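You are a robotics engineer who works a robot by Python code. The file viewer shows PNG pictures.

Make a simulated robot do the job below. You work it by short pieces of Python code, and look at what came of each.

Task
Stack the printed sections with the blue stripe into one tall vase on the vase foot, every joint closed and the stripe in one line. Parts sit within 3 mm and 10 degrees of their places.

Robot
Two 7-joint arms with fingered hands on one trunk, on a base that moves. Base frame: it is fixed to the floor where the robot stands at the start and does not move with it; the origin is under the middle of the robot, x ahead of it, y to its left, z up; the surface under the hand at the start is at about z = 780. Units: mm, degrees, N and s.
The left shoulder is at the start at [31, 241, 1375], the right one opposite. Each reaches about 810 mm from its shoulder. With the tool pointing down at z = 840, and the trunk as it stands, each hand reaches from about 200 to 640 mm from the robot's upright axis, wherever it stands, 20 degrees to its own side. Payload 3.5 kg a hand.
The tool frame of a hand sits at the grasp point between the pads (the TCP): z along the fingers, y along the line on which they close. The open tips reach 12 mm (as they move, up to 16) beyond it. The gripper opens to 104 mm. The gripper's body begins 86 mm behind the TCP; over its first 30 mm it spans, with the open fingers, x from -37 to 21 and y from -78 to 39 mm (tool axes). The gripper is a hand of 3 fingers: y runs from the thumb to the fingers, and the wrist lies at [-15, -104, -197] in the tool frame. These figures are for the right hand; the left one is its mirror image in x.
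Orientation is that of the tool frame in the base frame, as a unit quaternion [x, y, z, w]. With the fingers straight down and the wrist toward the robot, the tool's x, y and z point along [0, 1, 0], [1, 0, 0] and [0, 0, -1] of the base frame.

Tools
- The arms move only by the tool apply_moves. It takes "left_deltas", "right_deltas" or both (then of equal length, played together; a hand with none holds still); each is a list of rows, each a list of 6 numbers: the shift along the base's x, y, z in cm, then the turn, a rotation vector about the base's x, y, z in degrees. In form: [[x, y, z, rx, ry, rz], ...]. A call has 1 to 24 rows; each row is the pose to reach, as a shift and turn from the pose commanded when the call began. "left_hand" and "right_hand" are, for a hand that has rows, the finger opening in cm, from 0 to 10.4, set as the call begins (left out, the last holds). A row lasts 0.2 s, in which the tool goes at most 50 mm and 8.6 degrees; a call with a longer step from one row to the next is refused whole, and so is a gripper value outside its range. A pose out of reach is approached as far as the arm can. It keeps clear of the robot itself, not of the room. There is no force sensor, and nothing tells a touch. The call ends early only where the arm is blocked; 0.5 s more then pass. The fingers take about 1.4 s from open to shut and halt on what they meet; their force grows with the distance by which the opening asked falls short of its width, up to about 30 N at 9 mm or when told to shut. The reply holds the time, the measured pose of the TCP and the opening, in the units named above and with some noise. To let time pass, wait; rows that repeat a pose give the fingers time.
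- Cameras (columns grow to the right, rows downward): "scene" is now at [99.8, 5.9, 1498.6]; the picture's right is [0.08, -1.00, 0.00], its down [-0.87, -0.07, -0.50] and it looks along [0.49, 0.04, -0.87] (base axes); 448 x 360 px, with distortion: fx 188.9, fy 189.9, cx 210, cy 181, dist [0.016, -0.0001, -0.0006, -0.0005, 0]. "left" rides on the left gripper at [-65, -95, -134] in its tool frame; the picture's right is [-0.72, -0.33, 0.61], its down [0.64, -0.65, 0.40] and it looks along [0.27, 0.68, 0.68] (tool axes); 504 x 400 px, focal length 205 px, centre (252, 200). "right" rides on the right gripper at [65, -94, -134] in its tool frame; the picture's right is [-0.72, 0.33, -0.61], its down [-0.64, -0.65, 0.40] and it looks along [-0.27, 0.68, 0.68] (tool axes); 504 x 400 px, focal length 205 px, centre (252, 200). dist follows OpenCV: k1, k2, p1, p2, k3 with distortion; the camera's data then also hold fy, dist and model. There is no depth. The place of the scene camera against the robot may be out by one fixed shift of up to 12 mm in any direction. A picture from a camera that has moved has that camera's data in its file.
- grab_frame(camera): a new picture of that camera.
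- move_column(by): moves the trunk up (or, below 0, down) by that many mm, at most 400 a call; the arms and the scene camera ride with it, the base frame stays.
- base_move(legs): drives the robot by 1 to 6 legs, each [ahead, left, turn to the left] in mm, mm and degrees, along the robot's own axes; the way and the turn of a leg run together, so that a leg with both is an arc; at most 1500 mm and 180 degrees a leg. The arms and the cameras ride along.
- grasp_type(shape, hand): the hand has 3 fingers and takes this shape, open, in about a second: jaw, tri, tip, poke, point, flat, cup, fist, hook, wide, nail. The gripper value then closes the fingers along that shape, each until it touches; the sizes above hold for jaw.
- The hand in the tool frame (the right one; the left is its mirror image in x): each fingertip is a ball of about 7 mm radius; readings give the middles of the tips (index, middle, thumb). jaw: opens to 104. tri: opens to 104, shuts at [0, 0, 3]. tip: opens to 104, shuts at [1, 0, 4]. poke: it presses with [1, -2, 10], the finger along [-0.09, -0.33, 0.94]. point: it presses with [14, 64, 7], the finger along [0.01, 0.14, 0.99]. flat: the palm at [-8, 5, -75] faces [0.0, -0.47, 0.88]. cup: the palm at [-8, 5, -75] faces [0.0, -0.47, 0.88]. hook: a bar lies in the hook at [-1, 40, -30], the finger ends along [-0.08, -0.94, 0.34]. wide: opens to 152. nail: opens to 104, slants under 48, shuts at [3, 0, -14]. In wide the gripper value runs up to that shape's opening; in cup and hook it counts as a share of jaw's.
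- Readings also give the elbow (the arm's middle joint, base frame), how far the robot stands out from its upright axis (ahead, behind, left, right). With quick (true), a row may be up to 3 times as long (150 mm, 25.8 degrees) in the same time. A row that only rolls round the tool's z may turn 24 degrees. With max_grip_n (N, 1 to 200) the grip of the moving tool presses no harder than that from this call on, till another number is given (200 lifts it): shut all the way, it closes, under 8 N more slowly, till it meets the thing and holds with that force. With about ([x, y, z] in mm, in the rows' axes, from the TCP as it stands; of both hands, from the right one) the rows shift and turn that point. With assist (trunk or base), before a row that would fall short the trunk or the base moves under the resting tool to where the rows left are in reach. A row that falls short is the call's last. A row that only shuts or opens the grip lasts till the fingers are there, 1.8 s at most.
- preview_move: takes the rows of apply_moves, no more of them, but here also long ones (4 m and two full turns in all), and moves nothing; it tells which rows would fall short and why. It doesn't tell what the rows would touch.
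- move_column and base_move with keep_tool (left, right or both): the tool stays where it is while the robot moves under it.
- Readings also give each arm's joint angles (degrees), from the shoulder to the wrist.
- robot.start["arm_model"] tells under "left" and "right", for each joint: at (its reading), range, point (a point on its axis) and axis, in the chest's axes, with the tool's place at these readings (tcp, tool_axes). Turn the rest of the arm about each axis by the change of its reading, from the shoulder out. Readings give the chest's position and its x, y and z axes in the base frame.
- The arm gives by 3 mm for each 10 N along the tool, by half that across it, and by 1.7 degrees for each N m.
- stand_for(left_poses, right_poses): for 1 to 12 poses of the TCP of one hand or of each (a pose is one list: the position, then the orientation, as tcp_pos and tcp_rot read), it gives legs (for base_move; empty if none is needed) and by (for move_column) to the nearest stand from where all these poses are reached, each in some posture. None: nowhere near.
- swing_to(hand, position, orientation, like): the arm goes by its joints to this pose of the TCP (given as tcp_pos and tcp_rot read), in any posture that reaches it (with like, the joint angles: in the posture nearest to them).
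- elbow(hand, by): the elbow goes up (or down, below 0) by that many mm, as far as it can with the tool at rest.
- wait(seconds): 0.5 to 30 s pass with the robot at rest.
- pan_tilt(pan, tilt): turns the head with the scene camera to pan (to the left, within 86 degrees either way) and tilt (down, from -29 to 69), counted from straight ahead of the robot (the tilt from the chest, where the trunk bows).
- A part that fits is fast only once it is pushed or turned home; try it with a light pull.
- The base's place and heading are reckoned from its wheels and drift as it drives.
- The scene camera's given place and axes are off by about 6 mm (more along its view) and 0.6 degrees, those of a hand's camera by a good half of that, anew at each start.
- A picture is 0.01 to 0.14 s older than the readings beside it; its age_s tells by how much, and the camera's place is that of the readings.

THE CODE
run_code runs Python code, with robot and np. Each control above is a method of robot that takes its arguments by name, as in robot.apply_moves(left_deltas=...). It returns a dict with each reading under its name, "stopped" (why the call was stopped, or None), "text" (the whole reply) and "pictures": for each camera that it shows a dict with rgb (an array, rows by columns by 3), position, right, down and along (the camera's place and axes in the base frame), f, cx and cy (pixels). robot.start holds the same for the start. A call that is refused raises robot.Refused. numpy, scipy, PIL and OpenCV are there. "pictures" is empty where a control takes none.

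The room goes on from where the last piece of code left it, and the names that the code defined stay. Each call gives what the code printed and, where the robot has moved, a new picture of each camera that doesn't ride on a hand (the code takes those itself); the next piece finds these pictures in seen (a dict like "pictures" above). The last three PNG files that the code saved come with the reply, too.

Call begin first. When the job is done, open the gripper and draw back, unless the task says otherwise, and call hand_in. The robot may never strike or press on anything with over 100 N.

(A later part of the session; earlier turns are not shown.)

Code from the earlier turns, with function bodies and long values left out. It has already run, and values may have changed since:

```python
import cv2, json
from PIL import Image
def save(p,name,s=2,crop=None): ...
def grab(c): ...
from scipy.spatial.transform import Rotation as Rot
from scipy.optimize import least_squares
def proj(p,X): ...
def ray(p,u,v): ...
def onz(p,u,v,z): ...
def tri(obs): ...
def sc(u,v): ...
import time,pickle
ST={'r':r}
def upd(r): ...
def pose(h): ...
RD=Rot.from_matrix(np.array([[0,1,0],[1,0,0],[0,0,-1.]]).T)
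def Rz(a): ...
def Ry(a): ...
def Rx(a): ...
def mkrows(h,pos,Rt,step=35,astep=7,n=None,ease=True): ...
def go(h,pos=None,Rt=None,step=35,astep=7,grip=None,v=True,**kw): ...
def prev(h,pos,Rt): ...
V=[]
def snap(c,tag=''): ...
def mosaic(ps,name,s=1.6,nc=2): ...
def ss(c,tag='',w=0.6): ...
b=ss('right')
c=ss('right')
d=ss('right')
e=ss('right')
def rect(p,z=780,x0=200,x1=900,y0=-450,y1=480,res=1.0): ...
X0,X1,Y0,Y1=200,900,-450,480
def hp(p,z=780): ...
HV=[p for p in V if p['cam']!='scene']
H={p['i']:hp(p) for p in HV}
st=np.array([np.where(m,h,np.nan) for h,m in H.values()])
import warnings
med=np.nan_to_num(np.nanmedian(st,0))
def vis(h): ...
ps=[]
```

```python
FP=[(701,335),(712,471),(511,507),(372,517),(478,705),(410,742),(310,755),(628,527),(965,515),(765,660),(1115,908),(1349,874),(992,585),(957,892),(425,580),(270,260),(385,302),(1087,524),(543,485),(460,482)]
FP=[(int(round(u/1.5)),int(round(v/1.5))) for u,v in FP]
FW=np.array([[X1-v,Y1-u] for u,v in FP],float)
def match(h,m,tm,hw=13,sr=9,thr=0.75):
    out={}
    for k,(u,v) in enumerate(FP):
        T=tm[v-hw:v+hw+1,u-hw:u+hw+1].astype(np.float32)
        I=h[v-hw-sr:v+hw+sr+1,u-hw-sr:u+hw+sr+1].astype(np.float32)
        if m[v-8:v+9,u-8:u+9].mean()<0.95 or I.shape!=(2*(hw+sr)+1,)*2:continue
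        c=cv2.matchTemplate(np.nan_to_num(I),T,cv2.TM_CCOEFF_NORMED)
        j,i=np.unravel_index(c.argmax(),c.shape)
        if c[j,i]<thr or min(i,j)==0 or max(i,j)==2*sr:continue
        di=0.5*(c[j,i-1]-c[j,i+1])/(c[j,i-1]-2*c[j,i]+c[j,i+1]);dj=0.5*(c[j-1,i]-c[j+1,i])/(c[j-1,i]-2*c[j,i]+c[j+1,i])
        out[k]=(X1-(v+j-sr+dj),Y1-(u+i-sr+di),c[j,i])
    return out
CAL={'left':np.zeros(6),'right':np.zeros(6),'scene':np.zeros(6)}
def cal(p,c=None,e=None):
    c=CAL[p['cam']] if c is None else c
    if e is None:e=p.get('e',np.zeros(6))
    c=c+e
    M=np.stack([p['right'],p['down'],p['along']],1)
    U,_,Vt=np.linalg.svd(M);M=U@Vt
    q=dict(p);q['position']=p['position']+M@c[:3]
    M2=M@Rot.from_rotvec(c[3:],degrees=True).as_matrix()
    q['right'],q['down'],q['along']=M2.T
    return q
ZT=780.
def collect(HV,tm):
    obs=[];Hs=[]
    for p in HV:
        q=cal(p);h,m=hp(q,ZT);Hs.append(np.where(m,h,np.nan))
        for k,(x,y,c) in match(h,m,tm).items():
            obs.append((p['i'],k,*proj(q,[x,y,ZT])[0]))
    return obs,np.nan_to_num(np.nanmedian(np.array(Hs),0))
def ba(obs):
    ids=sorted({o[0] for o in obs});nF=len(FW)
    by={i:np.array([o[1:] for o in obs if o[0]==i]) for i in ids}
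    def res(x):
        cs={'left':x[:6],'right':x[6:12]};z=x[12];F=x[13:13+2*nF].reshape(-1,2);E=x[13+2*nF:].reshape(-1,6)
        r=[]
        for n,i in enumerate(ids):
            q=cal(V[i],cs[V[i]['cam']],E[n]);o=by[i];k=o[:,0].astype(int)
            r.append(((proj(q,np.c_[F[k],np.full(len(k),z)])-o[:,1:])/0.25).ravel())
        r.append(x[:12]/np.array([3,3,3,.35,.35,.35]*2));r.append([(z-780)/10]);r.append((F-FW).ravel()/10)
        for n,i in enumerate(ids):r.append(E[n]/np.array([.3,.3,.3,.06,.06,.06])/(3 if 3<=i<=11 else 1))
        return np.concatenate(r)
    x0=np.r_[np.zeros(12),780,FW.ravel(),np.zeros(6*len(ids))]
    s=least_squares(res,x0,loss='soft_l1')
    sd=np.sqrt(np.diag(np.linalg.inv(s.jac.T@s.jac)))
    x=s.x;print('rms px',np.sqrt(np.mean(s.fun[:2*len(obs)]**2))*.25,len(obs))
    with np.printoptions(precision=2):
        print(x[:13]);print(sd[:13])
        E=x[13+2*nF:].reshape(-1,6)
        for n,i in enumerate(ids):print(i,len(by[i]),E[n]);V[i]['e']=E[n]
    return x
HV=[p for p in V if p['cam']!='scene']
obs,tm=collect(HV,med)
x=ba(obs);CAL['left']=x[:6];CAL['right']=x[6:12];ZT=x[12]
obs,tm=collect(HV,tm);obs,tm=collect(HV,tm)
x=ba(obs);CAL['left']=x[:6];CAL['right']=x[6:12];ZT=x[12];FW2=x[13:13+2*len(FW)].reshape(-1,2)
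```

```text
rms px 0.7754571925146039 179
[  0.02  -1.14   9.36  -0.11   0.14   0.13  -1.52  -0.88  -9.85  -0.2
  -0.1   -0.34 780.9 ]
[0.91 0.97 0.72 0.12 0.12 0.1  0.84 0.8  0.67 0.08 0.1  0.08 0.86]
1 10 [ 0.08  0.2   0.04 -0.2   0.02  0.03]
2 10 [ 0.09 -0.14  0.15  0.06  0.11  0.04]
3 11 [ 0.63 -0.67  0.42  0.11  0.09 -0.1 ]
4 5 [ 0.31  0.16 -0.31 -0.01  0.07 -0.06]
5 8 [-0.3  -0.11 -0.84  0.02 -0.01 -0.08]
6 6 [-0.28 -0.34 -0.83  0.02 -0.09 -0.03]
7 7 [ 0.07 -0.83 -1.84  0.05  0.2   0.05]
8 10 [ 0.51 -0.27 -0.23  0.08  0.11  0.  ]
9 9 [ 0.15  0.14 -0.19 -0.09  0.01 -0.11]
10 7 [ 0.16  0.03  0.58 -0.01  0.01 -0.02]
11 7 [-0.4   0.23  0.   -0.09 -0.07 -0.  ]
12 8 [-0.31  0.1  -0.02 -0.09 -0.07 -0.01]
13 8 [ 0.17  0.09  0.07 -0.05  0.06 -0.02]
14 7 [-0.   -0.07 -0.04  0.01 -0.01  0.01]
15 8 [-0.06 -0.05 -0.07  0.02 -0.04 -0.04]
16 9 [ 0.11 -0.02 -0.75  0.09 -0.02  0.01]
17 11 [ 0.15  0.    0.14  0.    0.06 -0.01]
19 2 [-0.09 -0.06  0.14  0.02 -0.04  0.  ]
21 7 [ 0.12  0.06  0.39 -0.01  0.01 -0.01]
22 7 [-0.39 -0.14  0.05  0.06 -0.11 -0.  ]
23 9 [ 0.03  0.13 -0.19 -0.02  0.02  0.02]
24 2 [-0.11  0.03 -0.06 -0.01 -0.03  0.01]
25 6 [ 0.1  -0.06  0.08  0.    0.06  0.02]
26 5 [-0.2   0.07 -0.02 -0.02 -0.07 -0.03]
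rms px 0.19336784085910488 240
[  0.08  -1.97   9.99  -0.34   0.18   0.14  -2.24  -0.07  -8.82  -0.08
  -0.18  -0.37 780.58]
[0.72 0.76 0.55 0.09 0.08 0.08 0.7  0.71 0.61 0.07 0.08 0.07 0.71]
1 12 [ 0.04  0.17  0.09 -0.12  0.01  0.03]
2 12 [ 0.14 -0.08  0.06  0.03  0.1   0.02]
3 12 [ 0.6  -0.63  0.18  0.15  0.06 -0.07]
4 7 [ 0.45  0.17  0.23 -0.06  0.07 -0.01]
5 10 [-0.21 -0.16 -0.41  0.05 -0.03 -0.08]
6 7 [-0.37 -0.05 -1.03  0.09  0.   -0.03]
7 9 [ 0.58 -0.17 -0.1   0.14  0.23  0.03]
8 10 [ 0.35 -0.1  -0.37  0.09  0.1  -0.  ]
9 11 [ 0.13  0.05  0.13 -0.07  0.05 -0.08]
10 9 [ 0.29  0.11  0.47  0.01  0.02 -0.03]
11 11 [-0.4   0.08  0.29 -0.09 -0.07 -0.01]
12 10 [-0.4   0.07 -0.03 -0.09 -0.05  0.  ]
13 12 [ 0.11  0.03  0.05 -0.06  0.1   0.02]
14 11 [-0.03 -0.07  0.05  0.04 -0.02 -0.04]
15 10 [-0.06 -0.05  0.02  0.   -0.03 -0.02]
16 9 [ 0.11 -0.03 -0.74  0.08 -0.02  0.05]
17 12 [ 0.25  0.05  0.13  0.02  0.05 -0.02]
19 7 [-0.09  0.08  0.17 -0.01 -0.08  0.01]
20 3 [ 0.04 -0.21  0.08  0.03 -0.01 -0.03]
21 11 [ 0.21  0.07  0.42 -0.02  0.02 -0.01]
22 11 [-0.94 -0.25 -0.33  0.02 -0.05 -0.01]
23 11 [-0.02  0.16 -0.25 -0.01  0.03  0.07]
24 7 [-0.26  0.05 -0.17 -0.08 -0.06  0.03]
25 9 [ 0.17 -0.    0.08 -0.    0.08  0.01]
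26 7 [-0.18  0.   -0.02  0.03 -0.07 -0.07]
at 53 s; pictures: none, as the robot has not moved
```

```python
def ba2(obs,fs=0.02):
    ids=sorted({o[0] for o in obs});nF=len(FW)
    by={i:np.array([o[1:] for o in obs if o[0]==i]) for i in ids}
    def res(x):
        cs={'left':x[:6],'right':x[6:12]};z=x[12];F=x[13:13+2*nF].reshape(-1,2);E=x[13+2*nF:-2].reshape(-1,6)
        r=[]
        for n,i in enumerate(ids):
            q=cal(V[i],cs[V[i]['cam']],E[n]);o=by[i];k=o[:,0].astype(int)
            q['f']=q['f']*(1+x[-2 if q['cam']=='left' else -1]/100)
            r.append(((proj(q,np.c_[F[k],np.full(len(k),z)])-o[:,1:])/0.2).ravel())
        r.append(x[:12]/np.array([4,4,12,.4,.4,.4]*2));r.append([(z-780)/10]);r.append((F-FW).ravel()/20);r.append(x[-2:]/100/fs)
        for n,i in enumerate(ids):r.append(E[n]/np.array([.3,.3,.3,.06,.06,.06])/(2 if 3<=i<=11 else 1))
        return np.concatenate(r)
    x0=np.r_[np.zeros(12),780,FW.ravel(),np.zeros(6*len(ids)+2)]
    s=least_squares(res,x0,loss='soft_l1')
    sd=np.sqrt(np.diag(np.linalg.inv(s.jac.T@s.jac)))
    x=s.x;print('rms px',np.sqrt(np.mean(s.fun[:2*len(obs)]**2))*.2,len(obs),s.cost)
    with np.printoptions(precision=2):
        print(x[:13],x[-2:]);print(sd[:13],sd[-2:])
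    E=x[13+2*nF:-2].reshape(-1,6)
    for n,i in enumerate(ids):V[i]['e']=E[n]
    return x
x=ba2(obs);x=ba2(obs,1e-5)
CAL['left']=x[:6];CAL['right']=x[6:12];ZT=x[12];FW2=x[13:13+2*len(FW)].reshape(-1,2)
def tips(st,h):
    return Rot.from_quat(st[h+'_tcp_rot']).apply(np.array(st[h+'_fingertips']))+st[h+'_tcp_pos']
ims=[]
for i in (9,13):
    p=V[i];q=cal(p);im=cv2.resize(p['rgb'],None,fx=5,fy=5,interpolation=cv2.INTER_CUBIC)
    for qq,col in((q,(255,0,0)),(p,(0,255,0))):
        for t in tips(p['st'],p['cam']):
            uv=proj(qq,t)[0]*5+2;d=(t-qq['position'])@qq['along']
            cv2.circle(im,tuple(int(a) for a in uv),int(7*205*5/d),col,1)
    ims.append(im[800:1800,900:1700])
Image.fromarray(np.hstack(ims)).save('a.png')
AM=robot.start['arm_model']
def fk(h,J,st=None,allp=False):
    st=st or ST['r'];m=AM[h];T=np.eye(4);pts=[]
    for a0,pt,ax,j in zip(m['at'],m['point'],m['axis'],J):
        pts.append(T[:3,:3]@pt+T[:3,3])
        Rm=Rot.from_rotvec(np.array(ax)/np.linalg.norm(ax)*np.radians(j-a0)).as_matrix()
        A=np.eye(4);A[:3,:3]=Rm;A[:3,3]=pt-Rm@pt;T=T@A
    C=np.array(st['chest axes']).T;c=np.array(st['chest position'])
    pos=c+C@(T[:3,:3]@m['tcp']+T[:3,3]);Rm=C@T[:3,:3]@np.array(m['tool_axes']).T
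    if allp:return pos,Rot.from_matrix(Rm),np.array([c+C@p for p in pts])
    return pos,Rot.from_matrix(Rm)
for h in('left','right'):
    p,Rr,pts=fk(h,ST['r'][h+'_joint angles'],allp=True);print(p,pose(h)[0],np.degrees((Rr*pose(h)[1].inv()).magnitude()));print(pts)
print(ST['r']['text'])
```

```text
rms px 0.19079224579247253 240 136.05618498325262
[  0.17  -1.61   9.78  -0.32   0.2    0.13  -2.46  -0.05  -9.29  -0.06
  -0.21  -0.37 780.5 ] [0.13 0.25]
[0.67 0.7  0.64 0.08 0.08 0.07 0.66 0.67 0.73 0.07 0.07 0.06 0.66] [0.2  0.18]
rms px 0.19219073706797465 240 137.12050665150852
[  0.11  -1.82  10.01  -0.33   0.19   0.12  -2.19  -0.22  -8.71  -0.08
  -0.2   -0.37 780.62] [0. 0.]
[0.67 0.66 0.51 0.08 0.07 0.07 0.63 0.65 0.56 0.07 0.07 0.06 0.66] [0. 0.]
[545.1 233.3 980.2] [543.5 233.3 979.9] 0.18541858313870488
[[  31.8  173.  1374.6]
 [  31.8  240.  1374.6]
 [  71.5  255.7 1294.9]
 [ 189.9  289.2 1120.9]
 [ 283.6  286.4 1123.3]
 [ 461.8  269.1 1184.7]
 [ 490.7  262.3 1138.4]]
[ 382.3 -231.1 1015.7] [ 381.3 -231.1 1016.9] 0.16940557008059048
[[  31.8 -174.  1374.7]
 [  31.8 -241.  1374.7]
 [  61.1 -322.9 1350. ]
 [ 152.  -502.  1278.8]
 [ 208.5 -434.  1248. ]
 [ 282.8 -263.5 1213.4]
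 [ 315.3 -257.9 1169.4]]
t: 52.8
left_tcp_pos: [543.5, 233.3, 979.9]
left_tcp_rot: [0.783, 0.621, -0.027, -0.028]
left_gripper_width: 103.9
left_shape: jaw
left_fingertips: [[-5.4, 58.2, 2.7], [10.4, 58.8, 3.7], [0.0, -58.5, 2.9]]
left_joint angles: [28.3, 10.0, -6.5, 83.6, -163.1, 76.6, 172.8]
left_elbow: [188.9, 291.2, 1120.0]
right_tcp_pos: [381.3, -231.1, 1016.9]
right_tcp_rot: [0.643, 0.766, -0.003, -0.002]
right_gripper_width: 103.3
right_shape: jaw
right_fingertips: [[5.6, 57.9, 3.0], [-11.1, 59.7, 3.5], [0.4, -58.9, 2.3]]
right_joint angles: [51.7, 64.9, -81.5, 129.7, 24.5, -62.0, 68.3]
right_elbow: [151.1, -502.0, 1277.3]
right joints allow a turn about the tool's z of: [110.0, -230.0]
trunk travel left (down, up): [-469.0, 285.0]
robot x, y, heading: [-3.1, -0.8, 0.2]
stands out: [626.0, 240.0, 345.0, 565.0]
chest position: [11.8, -0.5, 1375.3]
chest axes: [[0.9995, 0.0001, -0.032], [-0.0001, 1.0, -0.0001], [0.032, 0.0001, 0.9995]]
head pan, tilt: [-17.1, 54.9]
at 53 s; pictures: a.png
```

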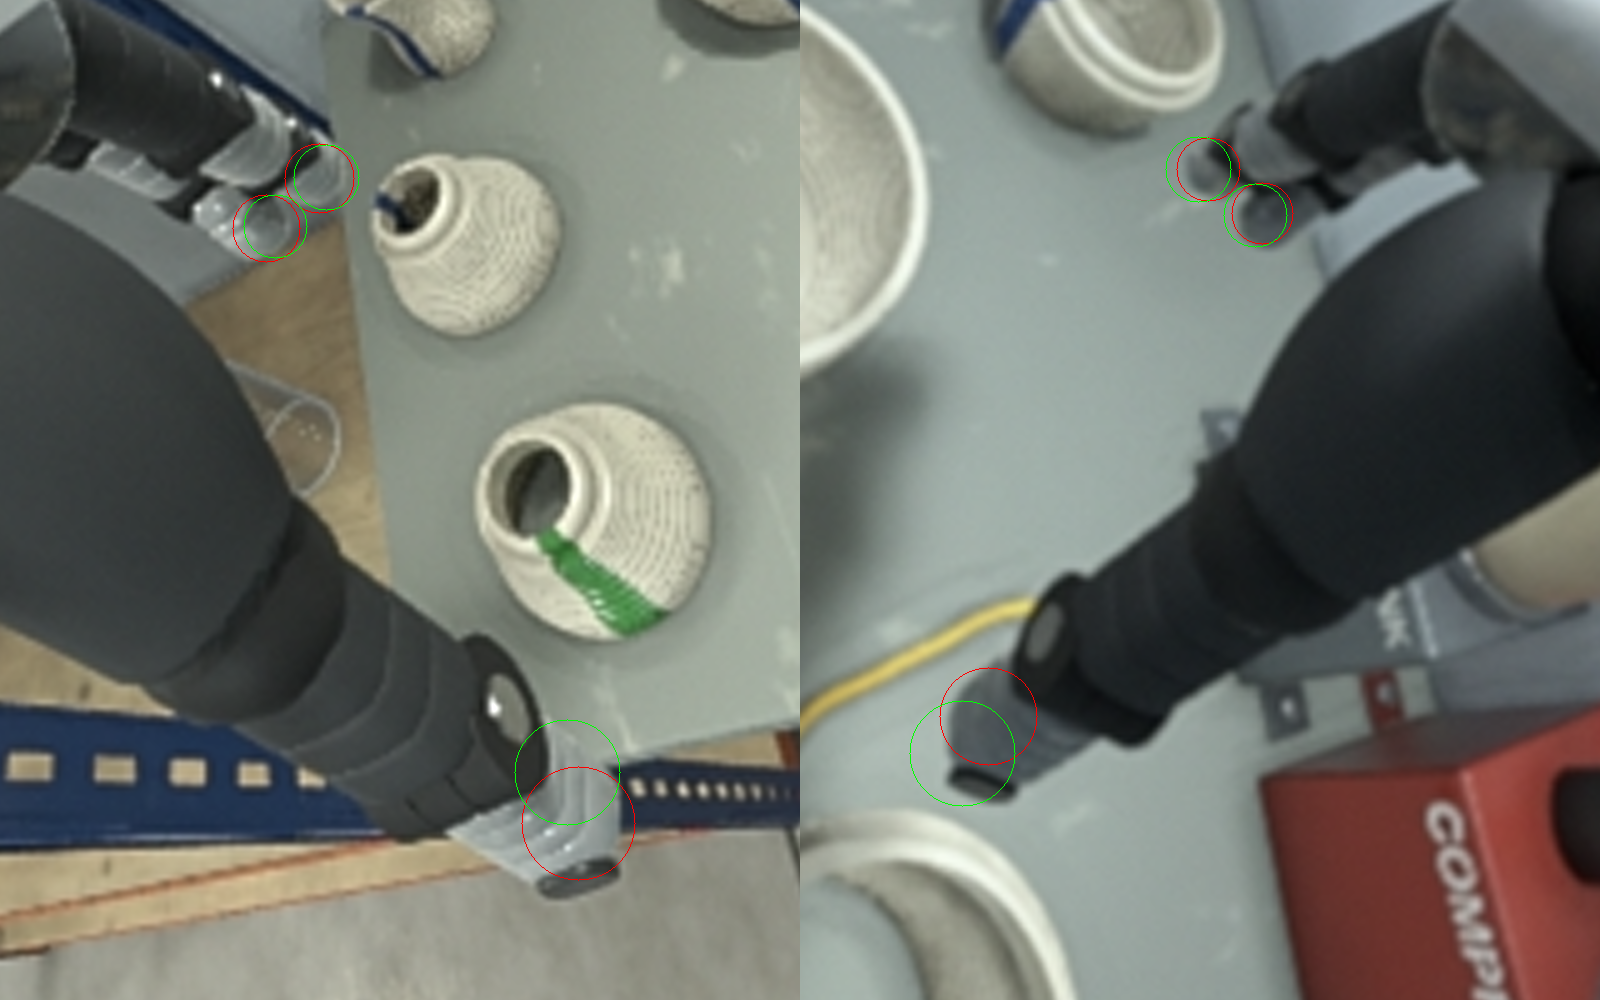

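```python
from scipy.ndimage import map_coordinates
def gray(p):
    if 'g' not in p:p['g']=p['rgb'].astype(np.float32)[...,:2].mean(2)
    return p['g']
def circ(c,r,n=72,Rm=None,a=None):
    a=np.linspace(0,2*np.pi,n,endpoint=False) if a is None else a
    X=np.c_[r*np.cos(a),r*np.sin(a),0*a]
    if Rm is not None:X=Rm.apply(X)
    return X+np.array(c)
def crop(p,c,half,circles=(),size=400,pts=()):
    q=cal(p);c=np.array(c,float);d=c-q['position'];D=np.linalg.norm(d);d/=D
    rt=np.cross(d,[0,0,1.]);rt/=np.linalg.norm(rt);dn=np.cross(d,rt)
    vq=dict(position=q['position'],right=rt,down=dn,along=d,f=D/half*size/2,cx=size/2,cy=size/2)
    u,v=np.meshgrid(np.arange(size),np.arange(size))
    W=q['position']+(d+((u.ravel()-size/2)/vq['f'])[:,None]*rt+((v.ravel()-size/2)/vq['f'])[:,None]*dn)*100
    uv=proj(q,W);uv[((W-q['position'])@q['along'])<5]=-10;uv=uv.reshape(size,size,2).astype(np.float32)
    im=cv2.remap(p['rgb'],uv[...,0],uv[...,1],cv2.INTER_CUBIC)
    cols=[(255,0,0),(0,200,0),(255,0,255),(255,160,0),(0,200,255),(0,0,0)]
    for k,C in enumerate(circles):
        for a in proj(vq,C):cv2.circle(im,(int(round(a[0]*16)),int(round(a[1]*16))),14,cols[k%6],-1,cv2.LINE_AA,4)
    for X in pts:
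        a=proj(vq,X)[0];cv2.drawMarker(im,(int(round(a[0])),int(round(a[1]))),(255,255,0),0,9)
    cv2.putText(im,str(p['i']),(3,18),0,0.6,(255,0,0),2)
    return im,vq
def sheet(ids,c,half,circles=(),name='a.png',size=400,nc=4,pts=()):
    o=[crop(V[i],c,half,circles,size,pts) for i in ids]
    mosaic([a for a,b in o],name,1,nc);return {i:b for i,(a,b) in zip(ids,o)}
VQf=sheet([3,4,7,8,19,20,21,14],[630,95,810],75,name='a.png')
VQb=sheet([5,6,21,11,13,15,16,25],[430,45,820],95,name='b.png')
VQr=sheet([6,21,10,11,15,17,26,2],[395,-185,820],95,name='c.png')
```

```text
at 53 s; pictures: a.png, b.png, c.png
```

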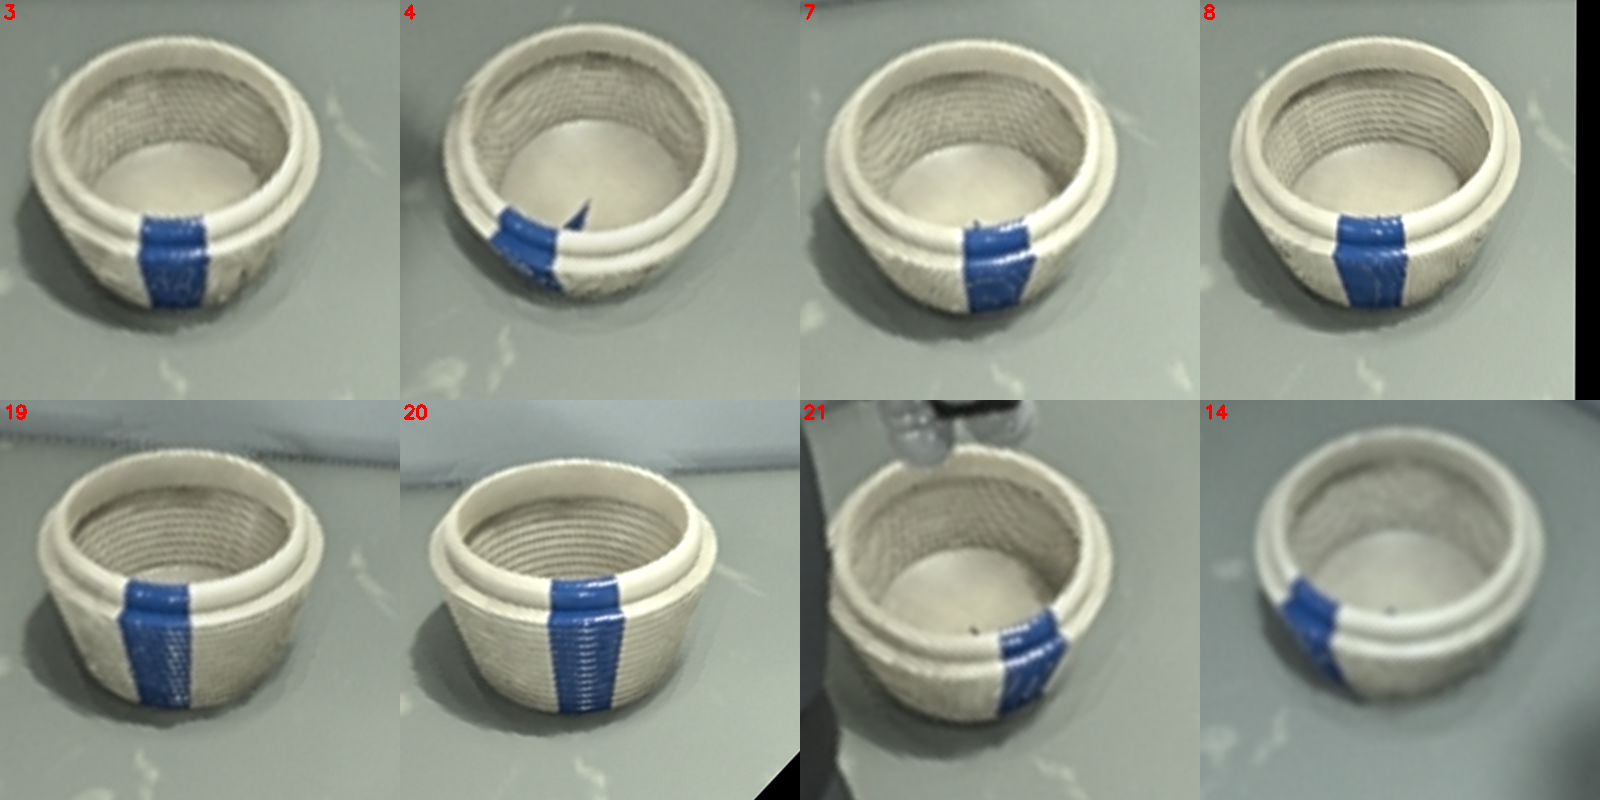

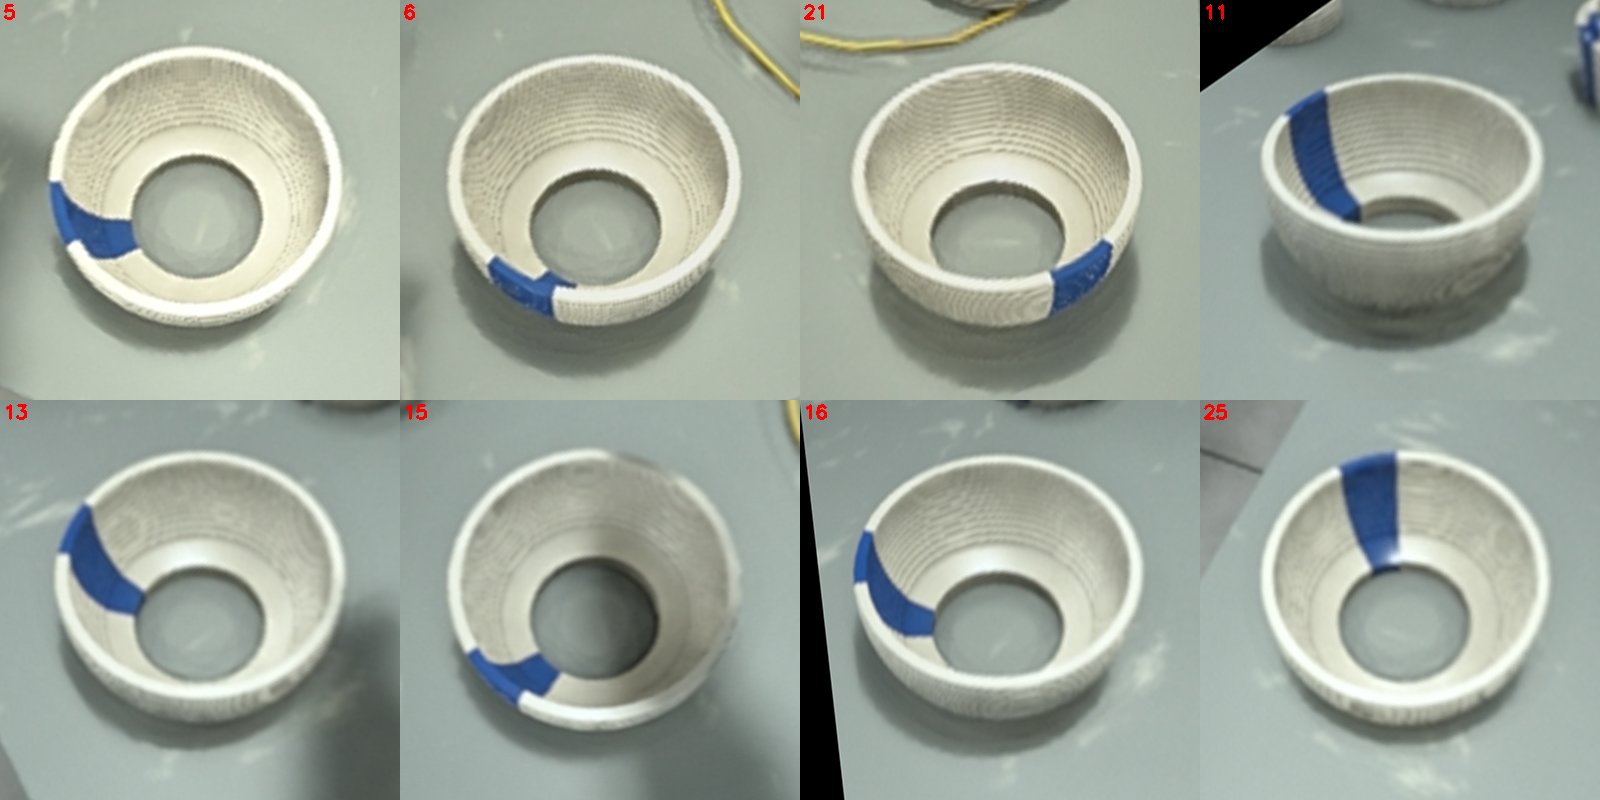

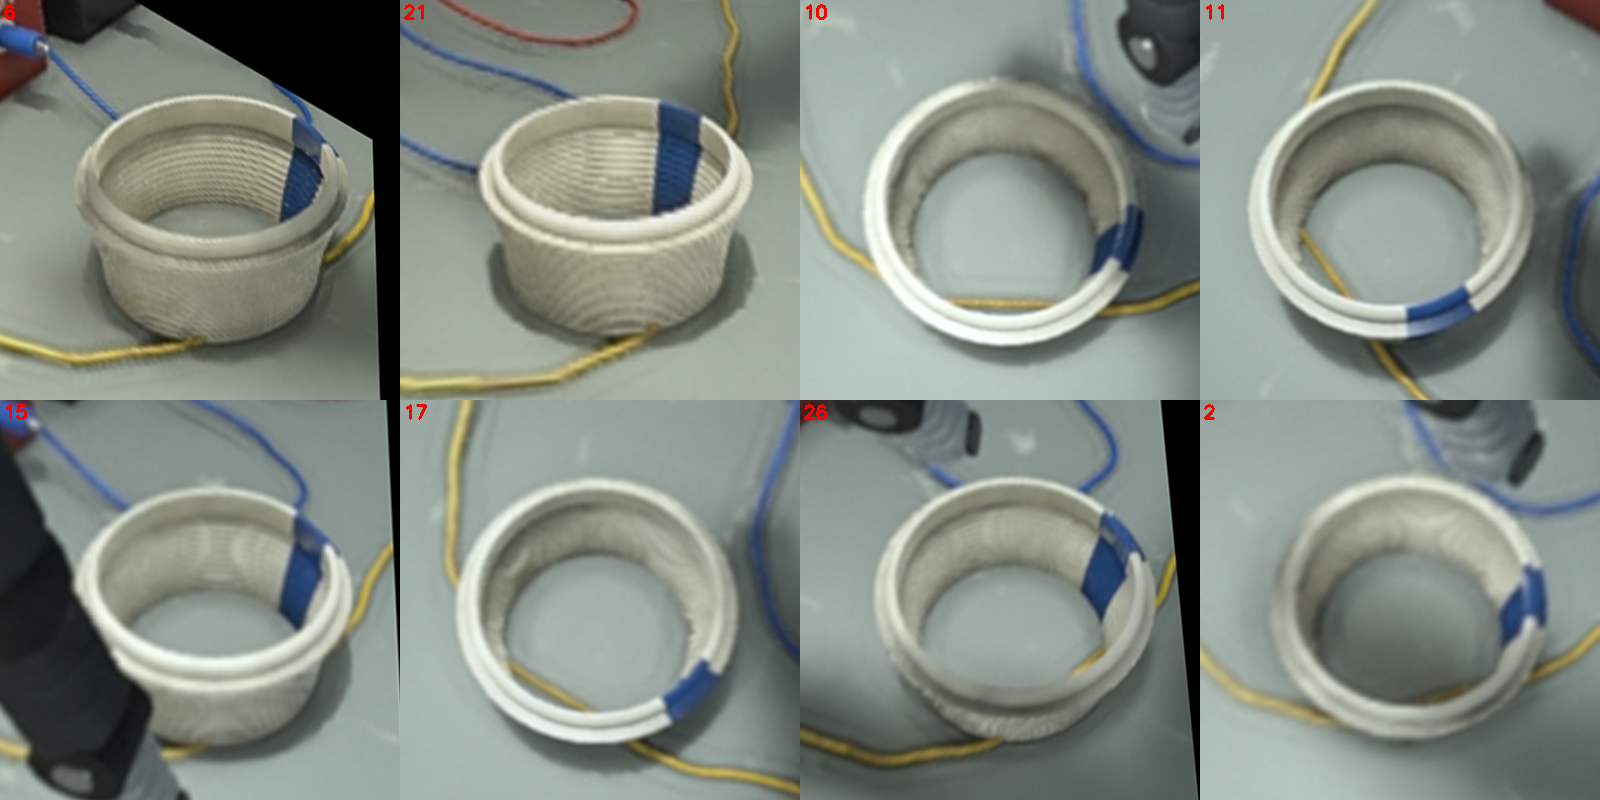

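```python
from scipy.spatial import ConvexHull
def feat(p):
    if 'ft' not in p:
        im=p['rgb'].astype(np.float32);p['ft']=cv2.GaussianBlur(im,(0,0),0.5)
    return p['ft']
def samp(p,uv):
    f=feat(p);return np.stack([map_coordinates(f[...,k],[uv[...,1],uv[...,0]],order=3 if 0 else 1,mode='nearest') for k in range(3)],-1)
def handmask(cam):
    if cam=='scene':return np.zeros((360,448),bool)
    return HM[cam]
HM={}
m=np.zeros((400,504),np.uint8)
cv2.fillPoly(m,[np.array([(0,180),(110,158),(165,144),(195,152),(250,185),(250,205),(228,215),(205,205),(240,255),(285,285),(307,318),(305,340),(285,342),(255,330),(140,265),(30,370),(25,400),(0,400)])],1);HM['left']=m>0
m=np.zeros((400,504),np.uint8)
cv2.fillPoly(m,[np.array([(504,185),(465,195),(380,162),(330,149),(305,157),(255,185),(255,203),(270,212),(285,218),(255,258),(222,278),(206,308),(212,323),(250,312),(345,255),(412,330),(450,400),(504,400)])],1);HM['right']=m>0
def axR(tx,ty):return Rot.from_rotvec([tx,ty,0],degrees=True)
def silpts(q,c,Rm,prof,n=90):
    a=np.linspace(0,2*np.pi,n,endpoint=False)
    L_=np.concatenate([np.c_[r*np.cos(a),r*np.sin(a),np.full(n,z)] for r,z in prof])
    uv=proj(q,Rm.apply(L_)+c)
    U=uv.reshape(len(prof),n,2);T=np.roll(U,-1,1)-np.roll(U,1,1);T/=np.linalg.norm(T,axis=2,keepdims=True)
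    N=np.stack([T[...,1],-T[...,0]],-1);N*=np.sign(np.sum(N*(U-U.mean(1,keepdims=True)),-1,keepdims=True))
    hv=ConvexHull(uv).vertices
    return hv//n,a[hv%n],uv[hv],N.reshape(-1,2)[hv]
def edge(p,uv,N,sr,pol=-1,minc=6):
    s=np.arange(-sr-1,sr+1.01,0.25)
    Pp=uv[:,None]+s[None,:,None]*N[:,None]
    I=samp(p,Pp)[...,0]
    G=pol*(I[:,4:]-I[:,:-4]);ss_=s[2:-2]
    k=G.argmax(1);g=G.max(1);ok=(k>0)&(k<len(ss_)-1)&(g>minc)
    w=np.clip(G-0.6*g[:,None],0,None)*(np.abs(ss_[None]-ss_[k][:,None])<=1.25)
    d=(w*ss_).sum(1)/(w.sum(1)+1e-9)
    e=uv+d[:,None]*N;H_,W_=p['rgb'].shape[:2]
    ok&=(e[:,0]>2)&(e[:,0]<W_-3)&(e[:,1]>2)&(e[:,1]<H_-3)
    ei=np.clip(e.astype(int),0,[W_-1,H_-1])
    if not p.get('nomask'):ok&=~handmask(p['cam'])[ei[:,1],ei[:,0]]
    C=samp(p,e-1.5*N);ok&=C[:,2]<C[:,0]*1.12
    return e,ok
def fitsil(ids,model,x0,sd,srs=(4,3,2,1.5,1.5),extra=None,v=True):
    x=np.array(x0,float);x0=x.copy()
    Q={i:cal(V[i]) for i in ids}
    for sr in srs:
        O=[];c,Rm,prof=model(x)
        for i in ids:
            k,a,uv,N=silpts(Q[i],c,Rm,prof)
            e,ok=edge(V[i],uv,N,sr)
            O.append((i,k[ok],a[ok],e[ok],N[ok]))
        def res(x):
            c,Rm,prof=model(x);prof=np.array(prof);r=[]
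            for i,k,a,e,N in O:
                if len(k):
                    X=Rm.apply(np.c_[prof[k,0]*np.cos(a),prof[k,0]*np.sin(a),prof[k,1]])+c
                    r.append(np.sum((proj(Q[i],X)-e)*N,1)/0.3)
            r.append((x-x0)/sd)
            return np.concatenate(r)
        s=least_squares(res,x,loss='cauchy');x=s.x
    if v:
        with np.printoptions(precision=2):print(x,'med px %.2f'%(np.median(np.abs(s.fun))*.3),[len(o[1]) for o in O])
    return x
def circs(mod,n=60):
    c,Rm,prof=mod;return [Rm.apply(circ([0,0,z],r,n))+c for r,z in prof]
I3=Rot.identity()
mf=lambda x:(np.array([x[0],x[1],ZT]),I3,[(x[2],0.5),(x[3],x[4]),(x[5],x[6])])
xf=fitsil([1,3,4,5,7,8,9,19,20,21,22,23,2,10,13,14,15,16,25,26],mf,[630,97,38,53,52,46,62],[10]*7)
mb=lambda x:(np.array([x[0],x[1],ZT]),I3,[(x[2],x[3]),(x[4],45),(x[5],30),(x[6],15)])
xb=fitsil([1,5,6,9,21,2,11,12,13,14,15,16,25],mb,[429,46,65,62,62,56,48],[10]*7)
mr=lambda x:(np.array([x[0],x[1],x[7]]),axR(x[8],x[9]),[(x[2],0.5),(x[3],x[4]),(x[5],x[6])])
xr=fitsil([6,21,2,10,11,12,15,17,26],mr,[392,-182,52,63,48,57,56,ZT+3,0,3],[10]*7+[1,5,5])
sheet([3,4,7,8,19,20,21,14],[630,95,810],75,circs(mf(xf)),name='a.png')
sheet([5,6,21,11,13,15,16,25],[430,45,820],95,circs(mb(xb)),name='b.png')
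sheet([6,21,10,11,15,17,26,2],[395,-185,820],95,circs(mr(xr)),name='c.png');
```

```text
[641.98 100.93  39.09  52.49  50.99  44.49  61.86] med px 0.14 [81, 84, 80, 66, 86, 85, 85, 82, 87, 52, 86, 86, 80, 72, 65, 83, 73, 67, 35, 74]
[431.87  46.93  63.35  69.16  63.22  59.03  50.08] med px 0.15 [64, 84, 83, 60, 84, 83, 74, 76, 85, 63, 72, 84, 84]
[ 388.33 -183.29   52.62   57.09   63.16   63.29   54.29  782.07    0.04
   -0.29] med px 0.14 [76, 87, 79, 73, 75, 76, 60, 82, 86]
at 53 s; pictures: a.png, b.png, c.png
```

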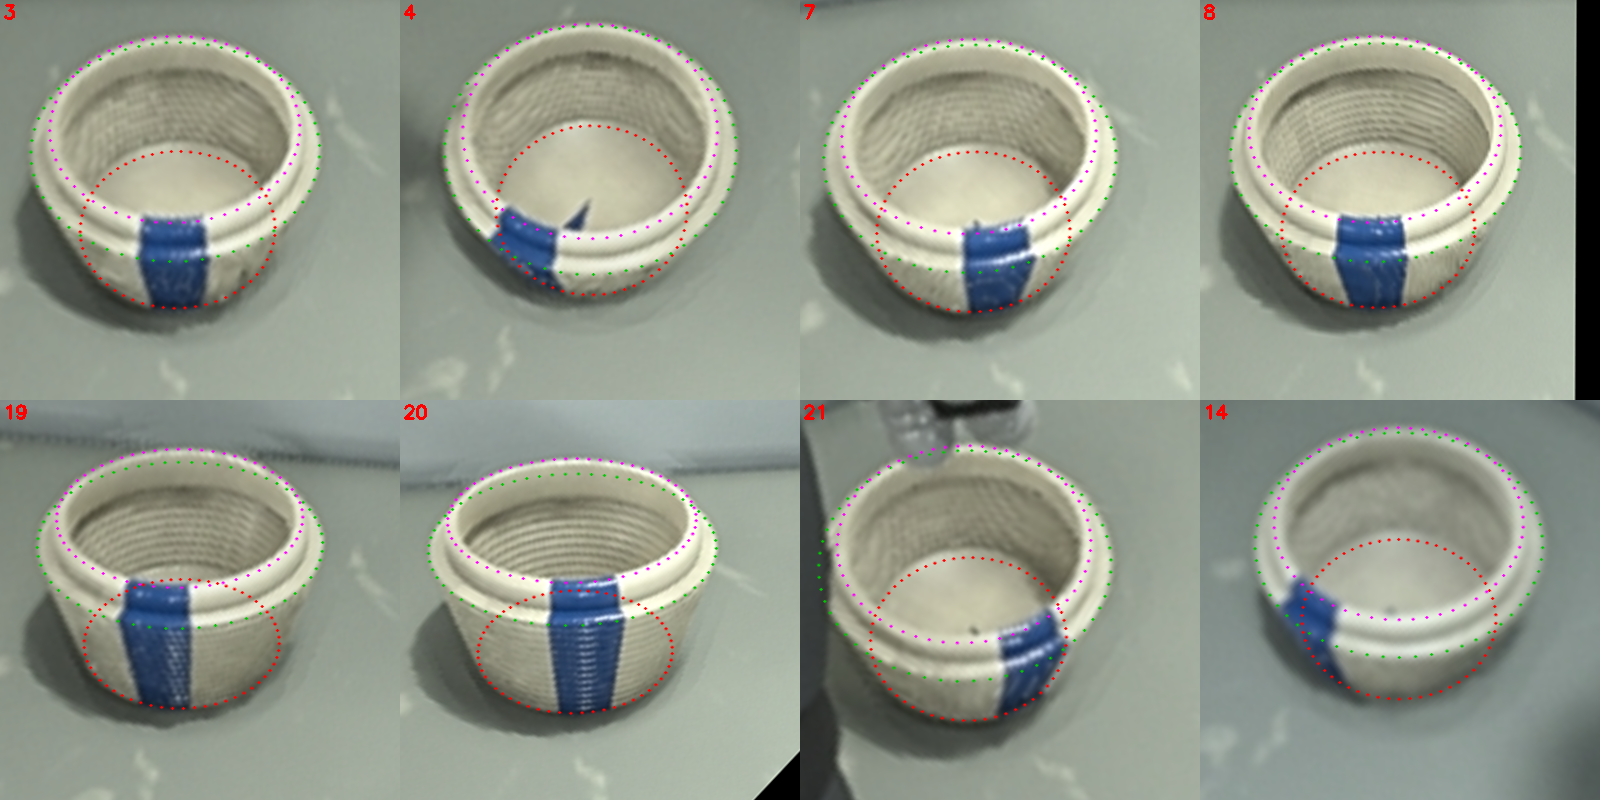

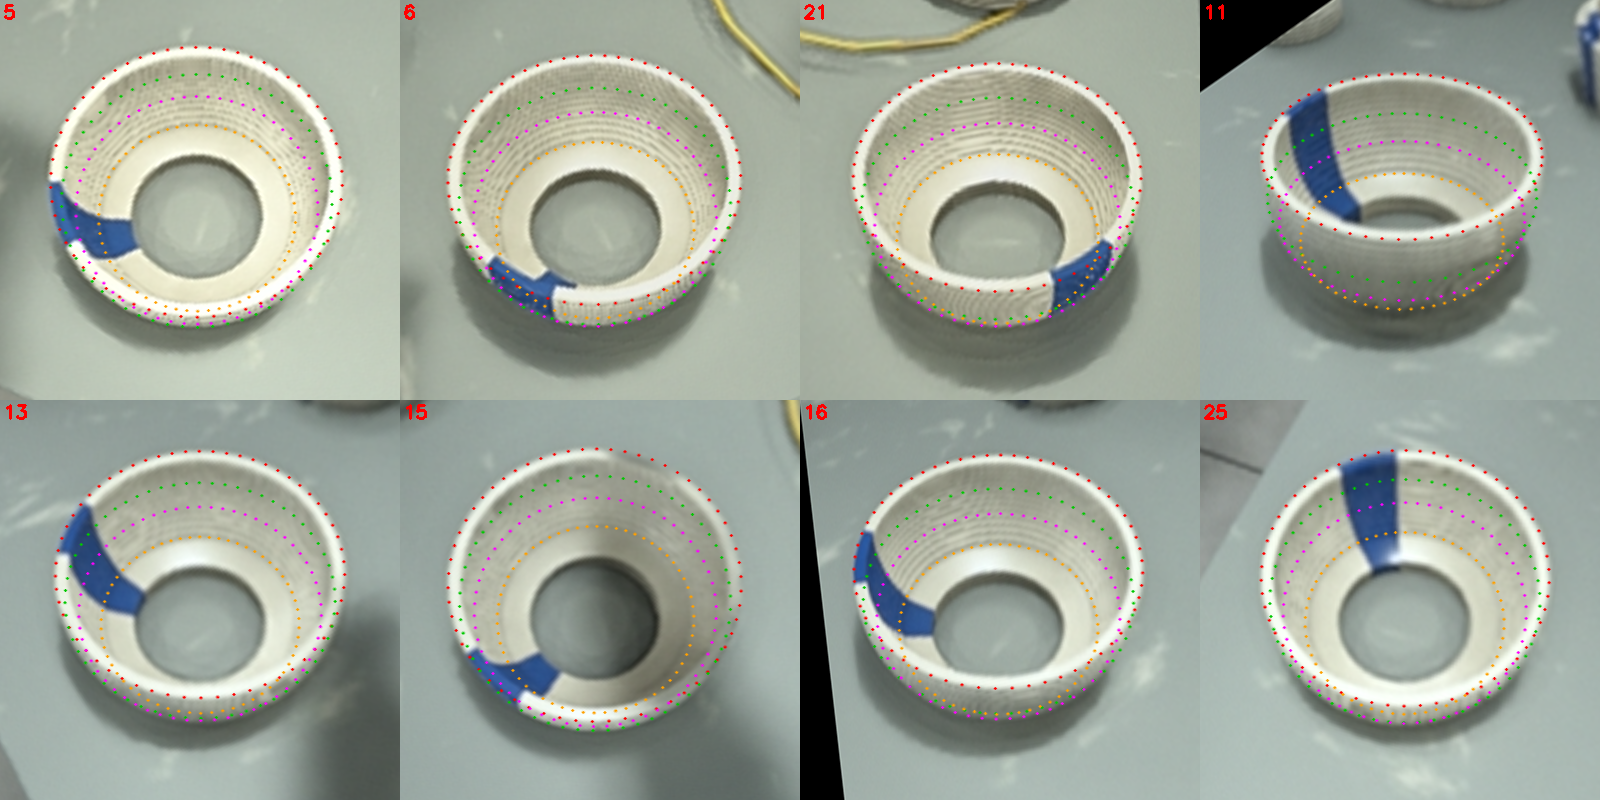

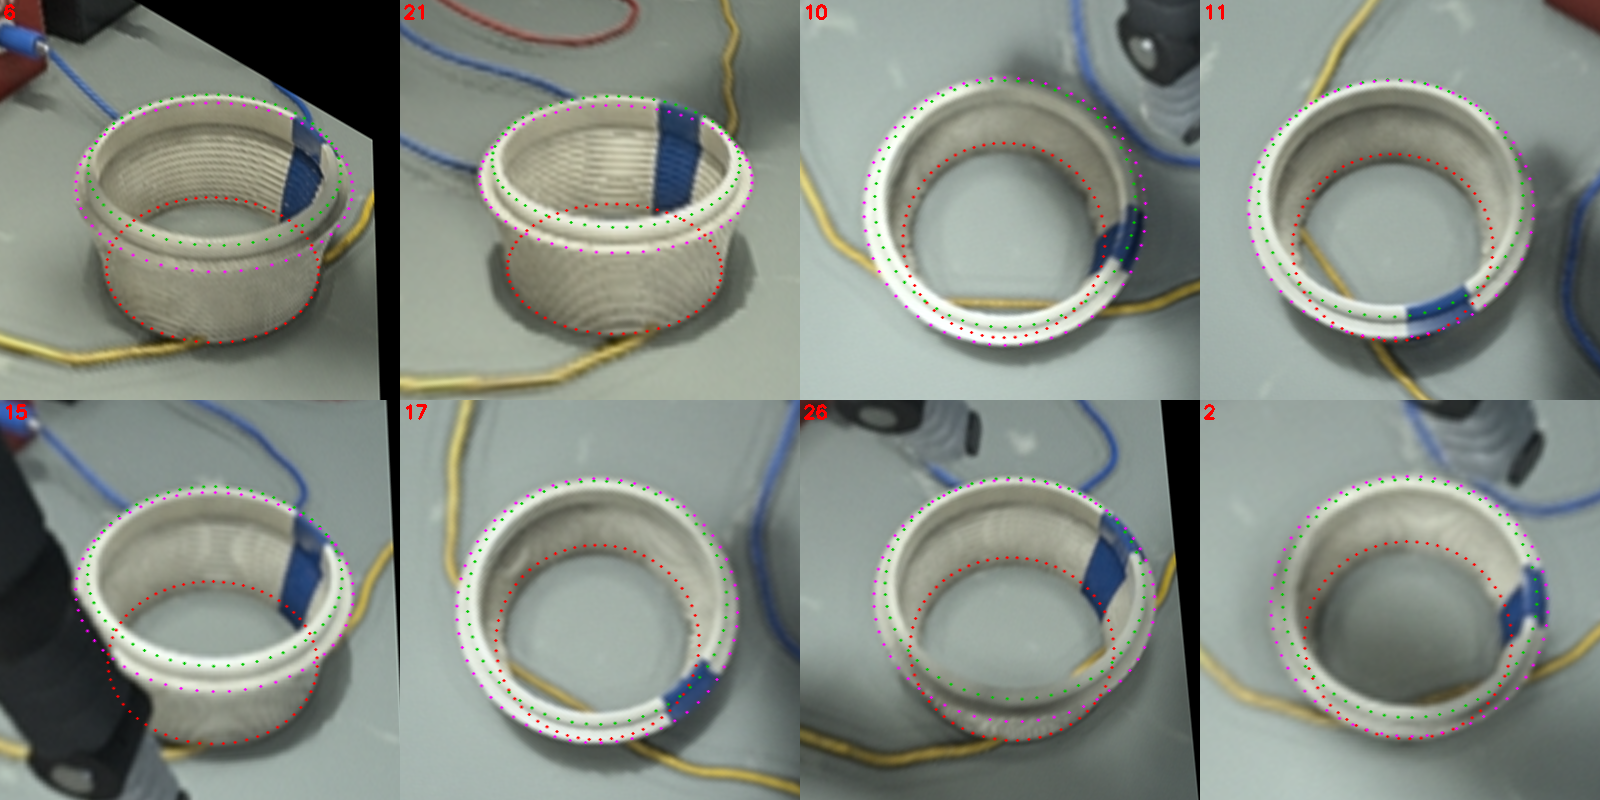

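```python
mc=lambda x:(np.array([x[0],x[1],ZT]),I3,[(x[2],0.5),(x[3],20),(x[4],x[5]),(x[6],x[7])])
xc=fitsil([1,3,6,8,9,2,13,14,15,21,25],mc,[635,310,45,42,27,58,21,68],[10]*8,srs=(5,4,3,2,1.5,1.5))
xg=fitsil([1,8,9,13,22,23,25],mc,[480,320,48,45,29,58,22,68],[20]*8,srs=(7,5,4,3,2,1.5,1.5))
mn=lambda x:(np.array([x[0],x[1],ZT]),I3,[(x[2],0.5),(x[3],x[4])])
xn=fitsil([1,3,8,9,2,13,14,15,19,24],mn,[765,255,27,29,80],[10]*5,srs=(5,4,3,2,1.5,1.5))
sheet([3,6,8,20,21,22,14,15],[635,310,815],70,circs(mc(xc)),name='a.png')
sheet([3,8,9,19,21,13,14,15],[765,255,820],70,circs(mn(xn)),name='b.png')
sheet([1,8,9,13,22,23,25,6],[480,320,815],70,circs(mc(xg)),name='c.png');
```

```text
[627.18 303.24  44.29  41.97  28.47  50.63  20.28  61.55] med px 0.21 [89, 88, 62, 85, 88, 90, 87, 89, 89, 75, 65]
[478.63 317.04  44.32  42.34  28.23  52.01  18.88  64.28] med px 0.25 [87, 62, 87, 84, 65, 68, 76]
[758.56 250.19  25.01  31.77  77.28] med px 0.25 [88, 83, 92, 90, 73, 68, 83, 88, 89, 63]
at 53 s; pictures: a.png, b.png, c.png
```

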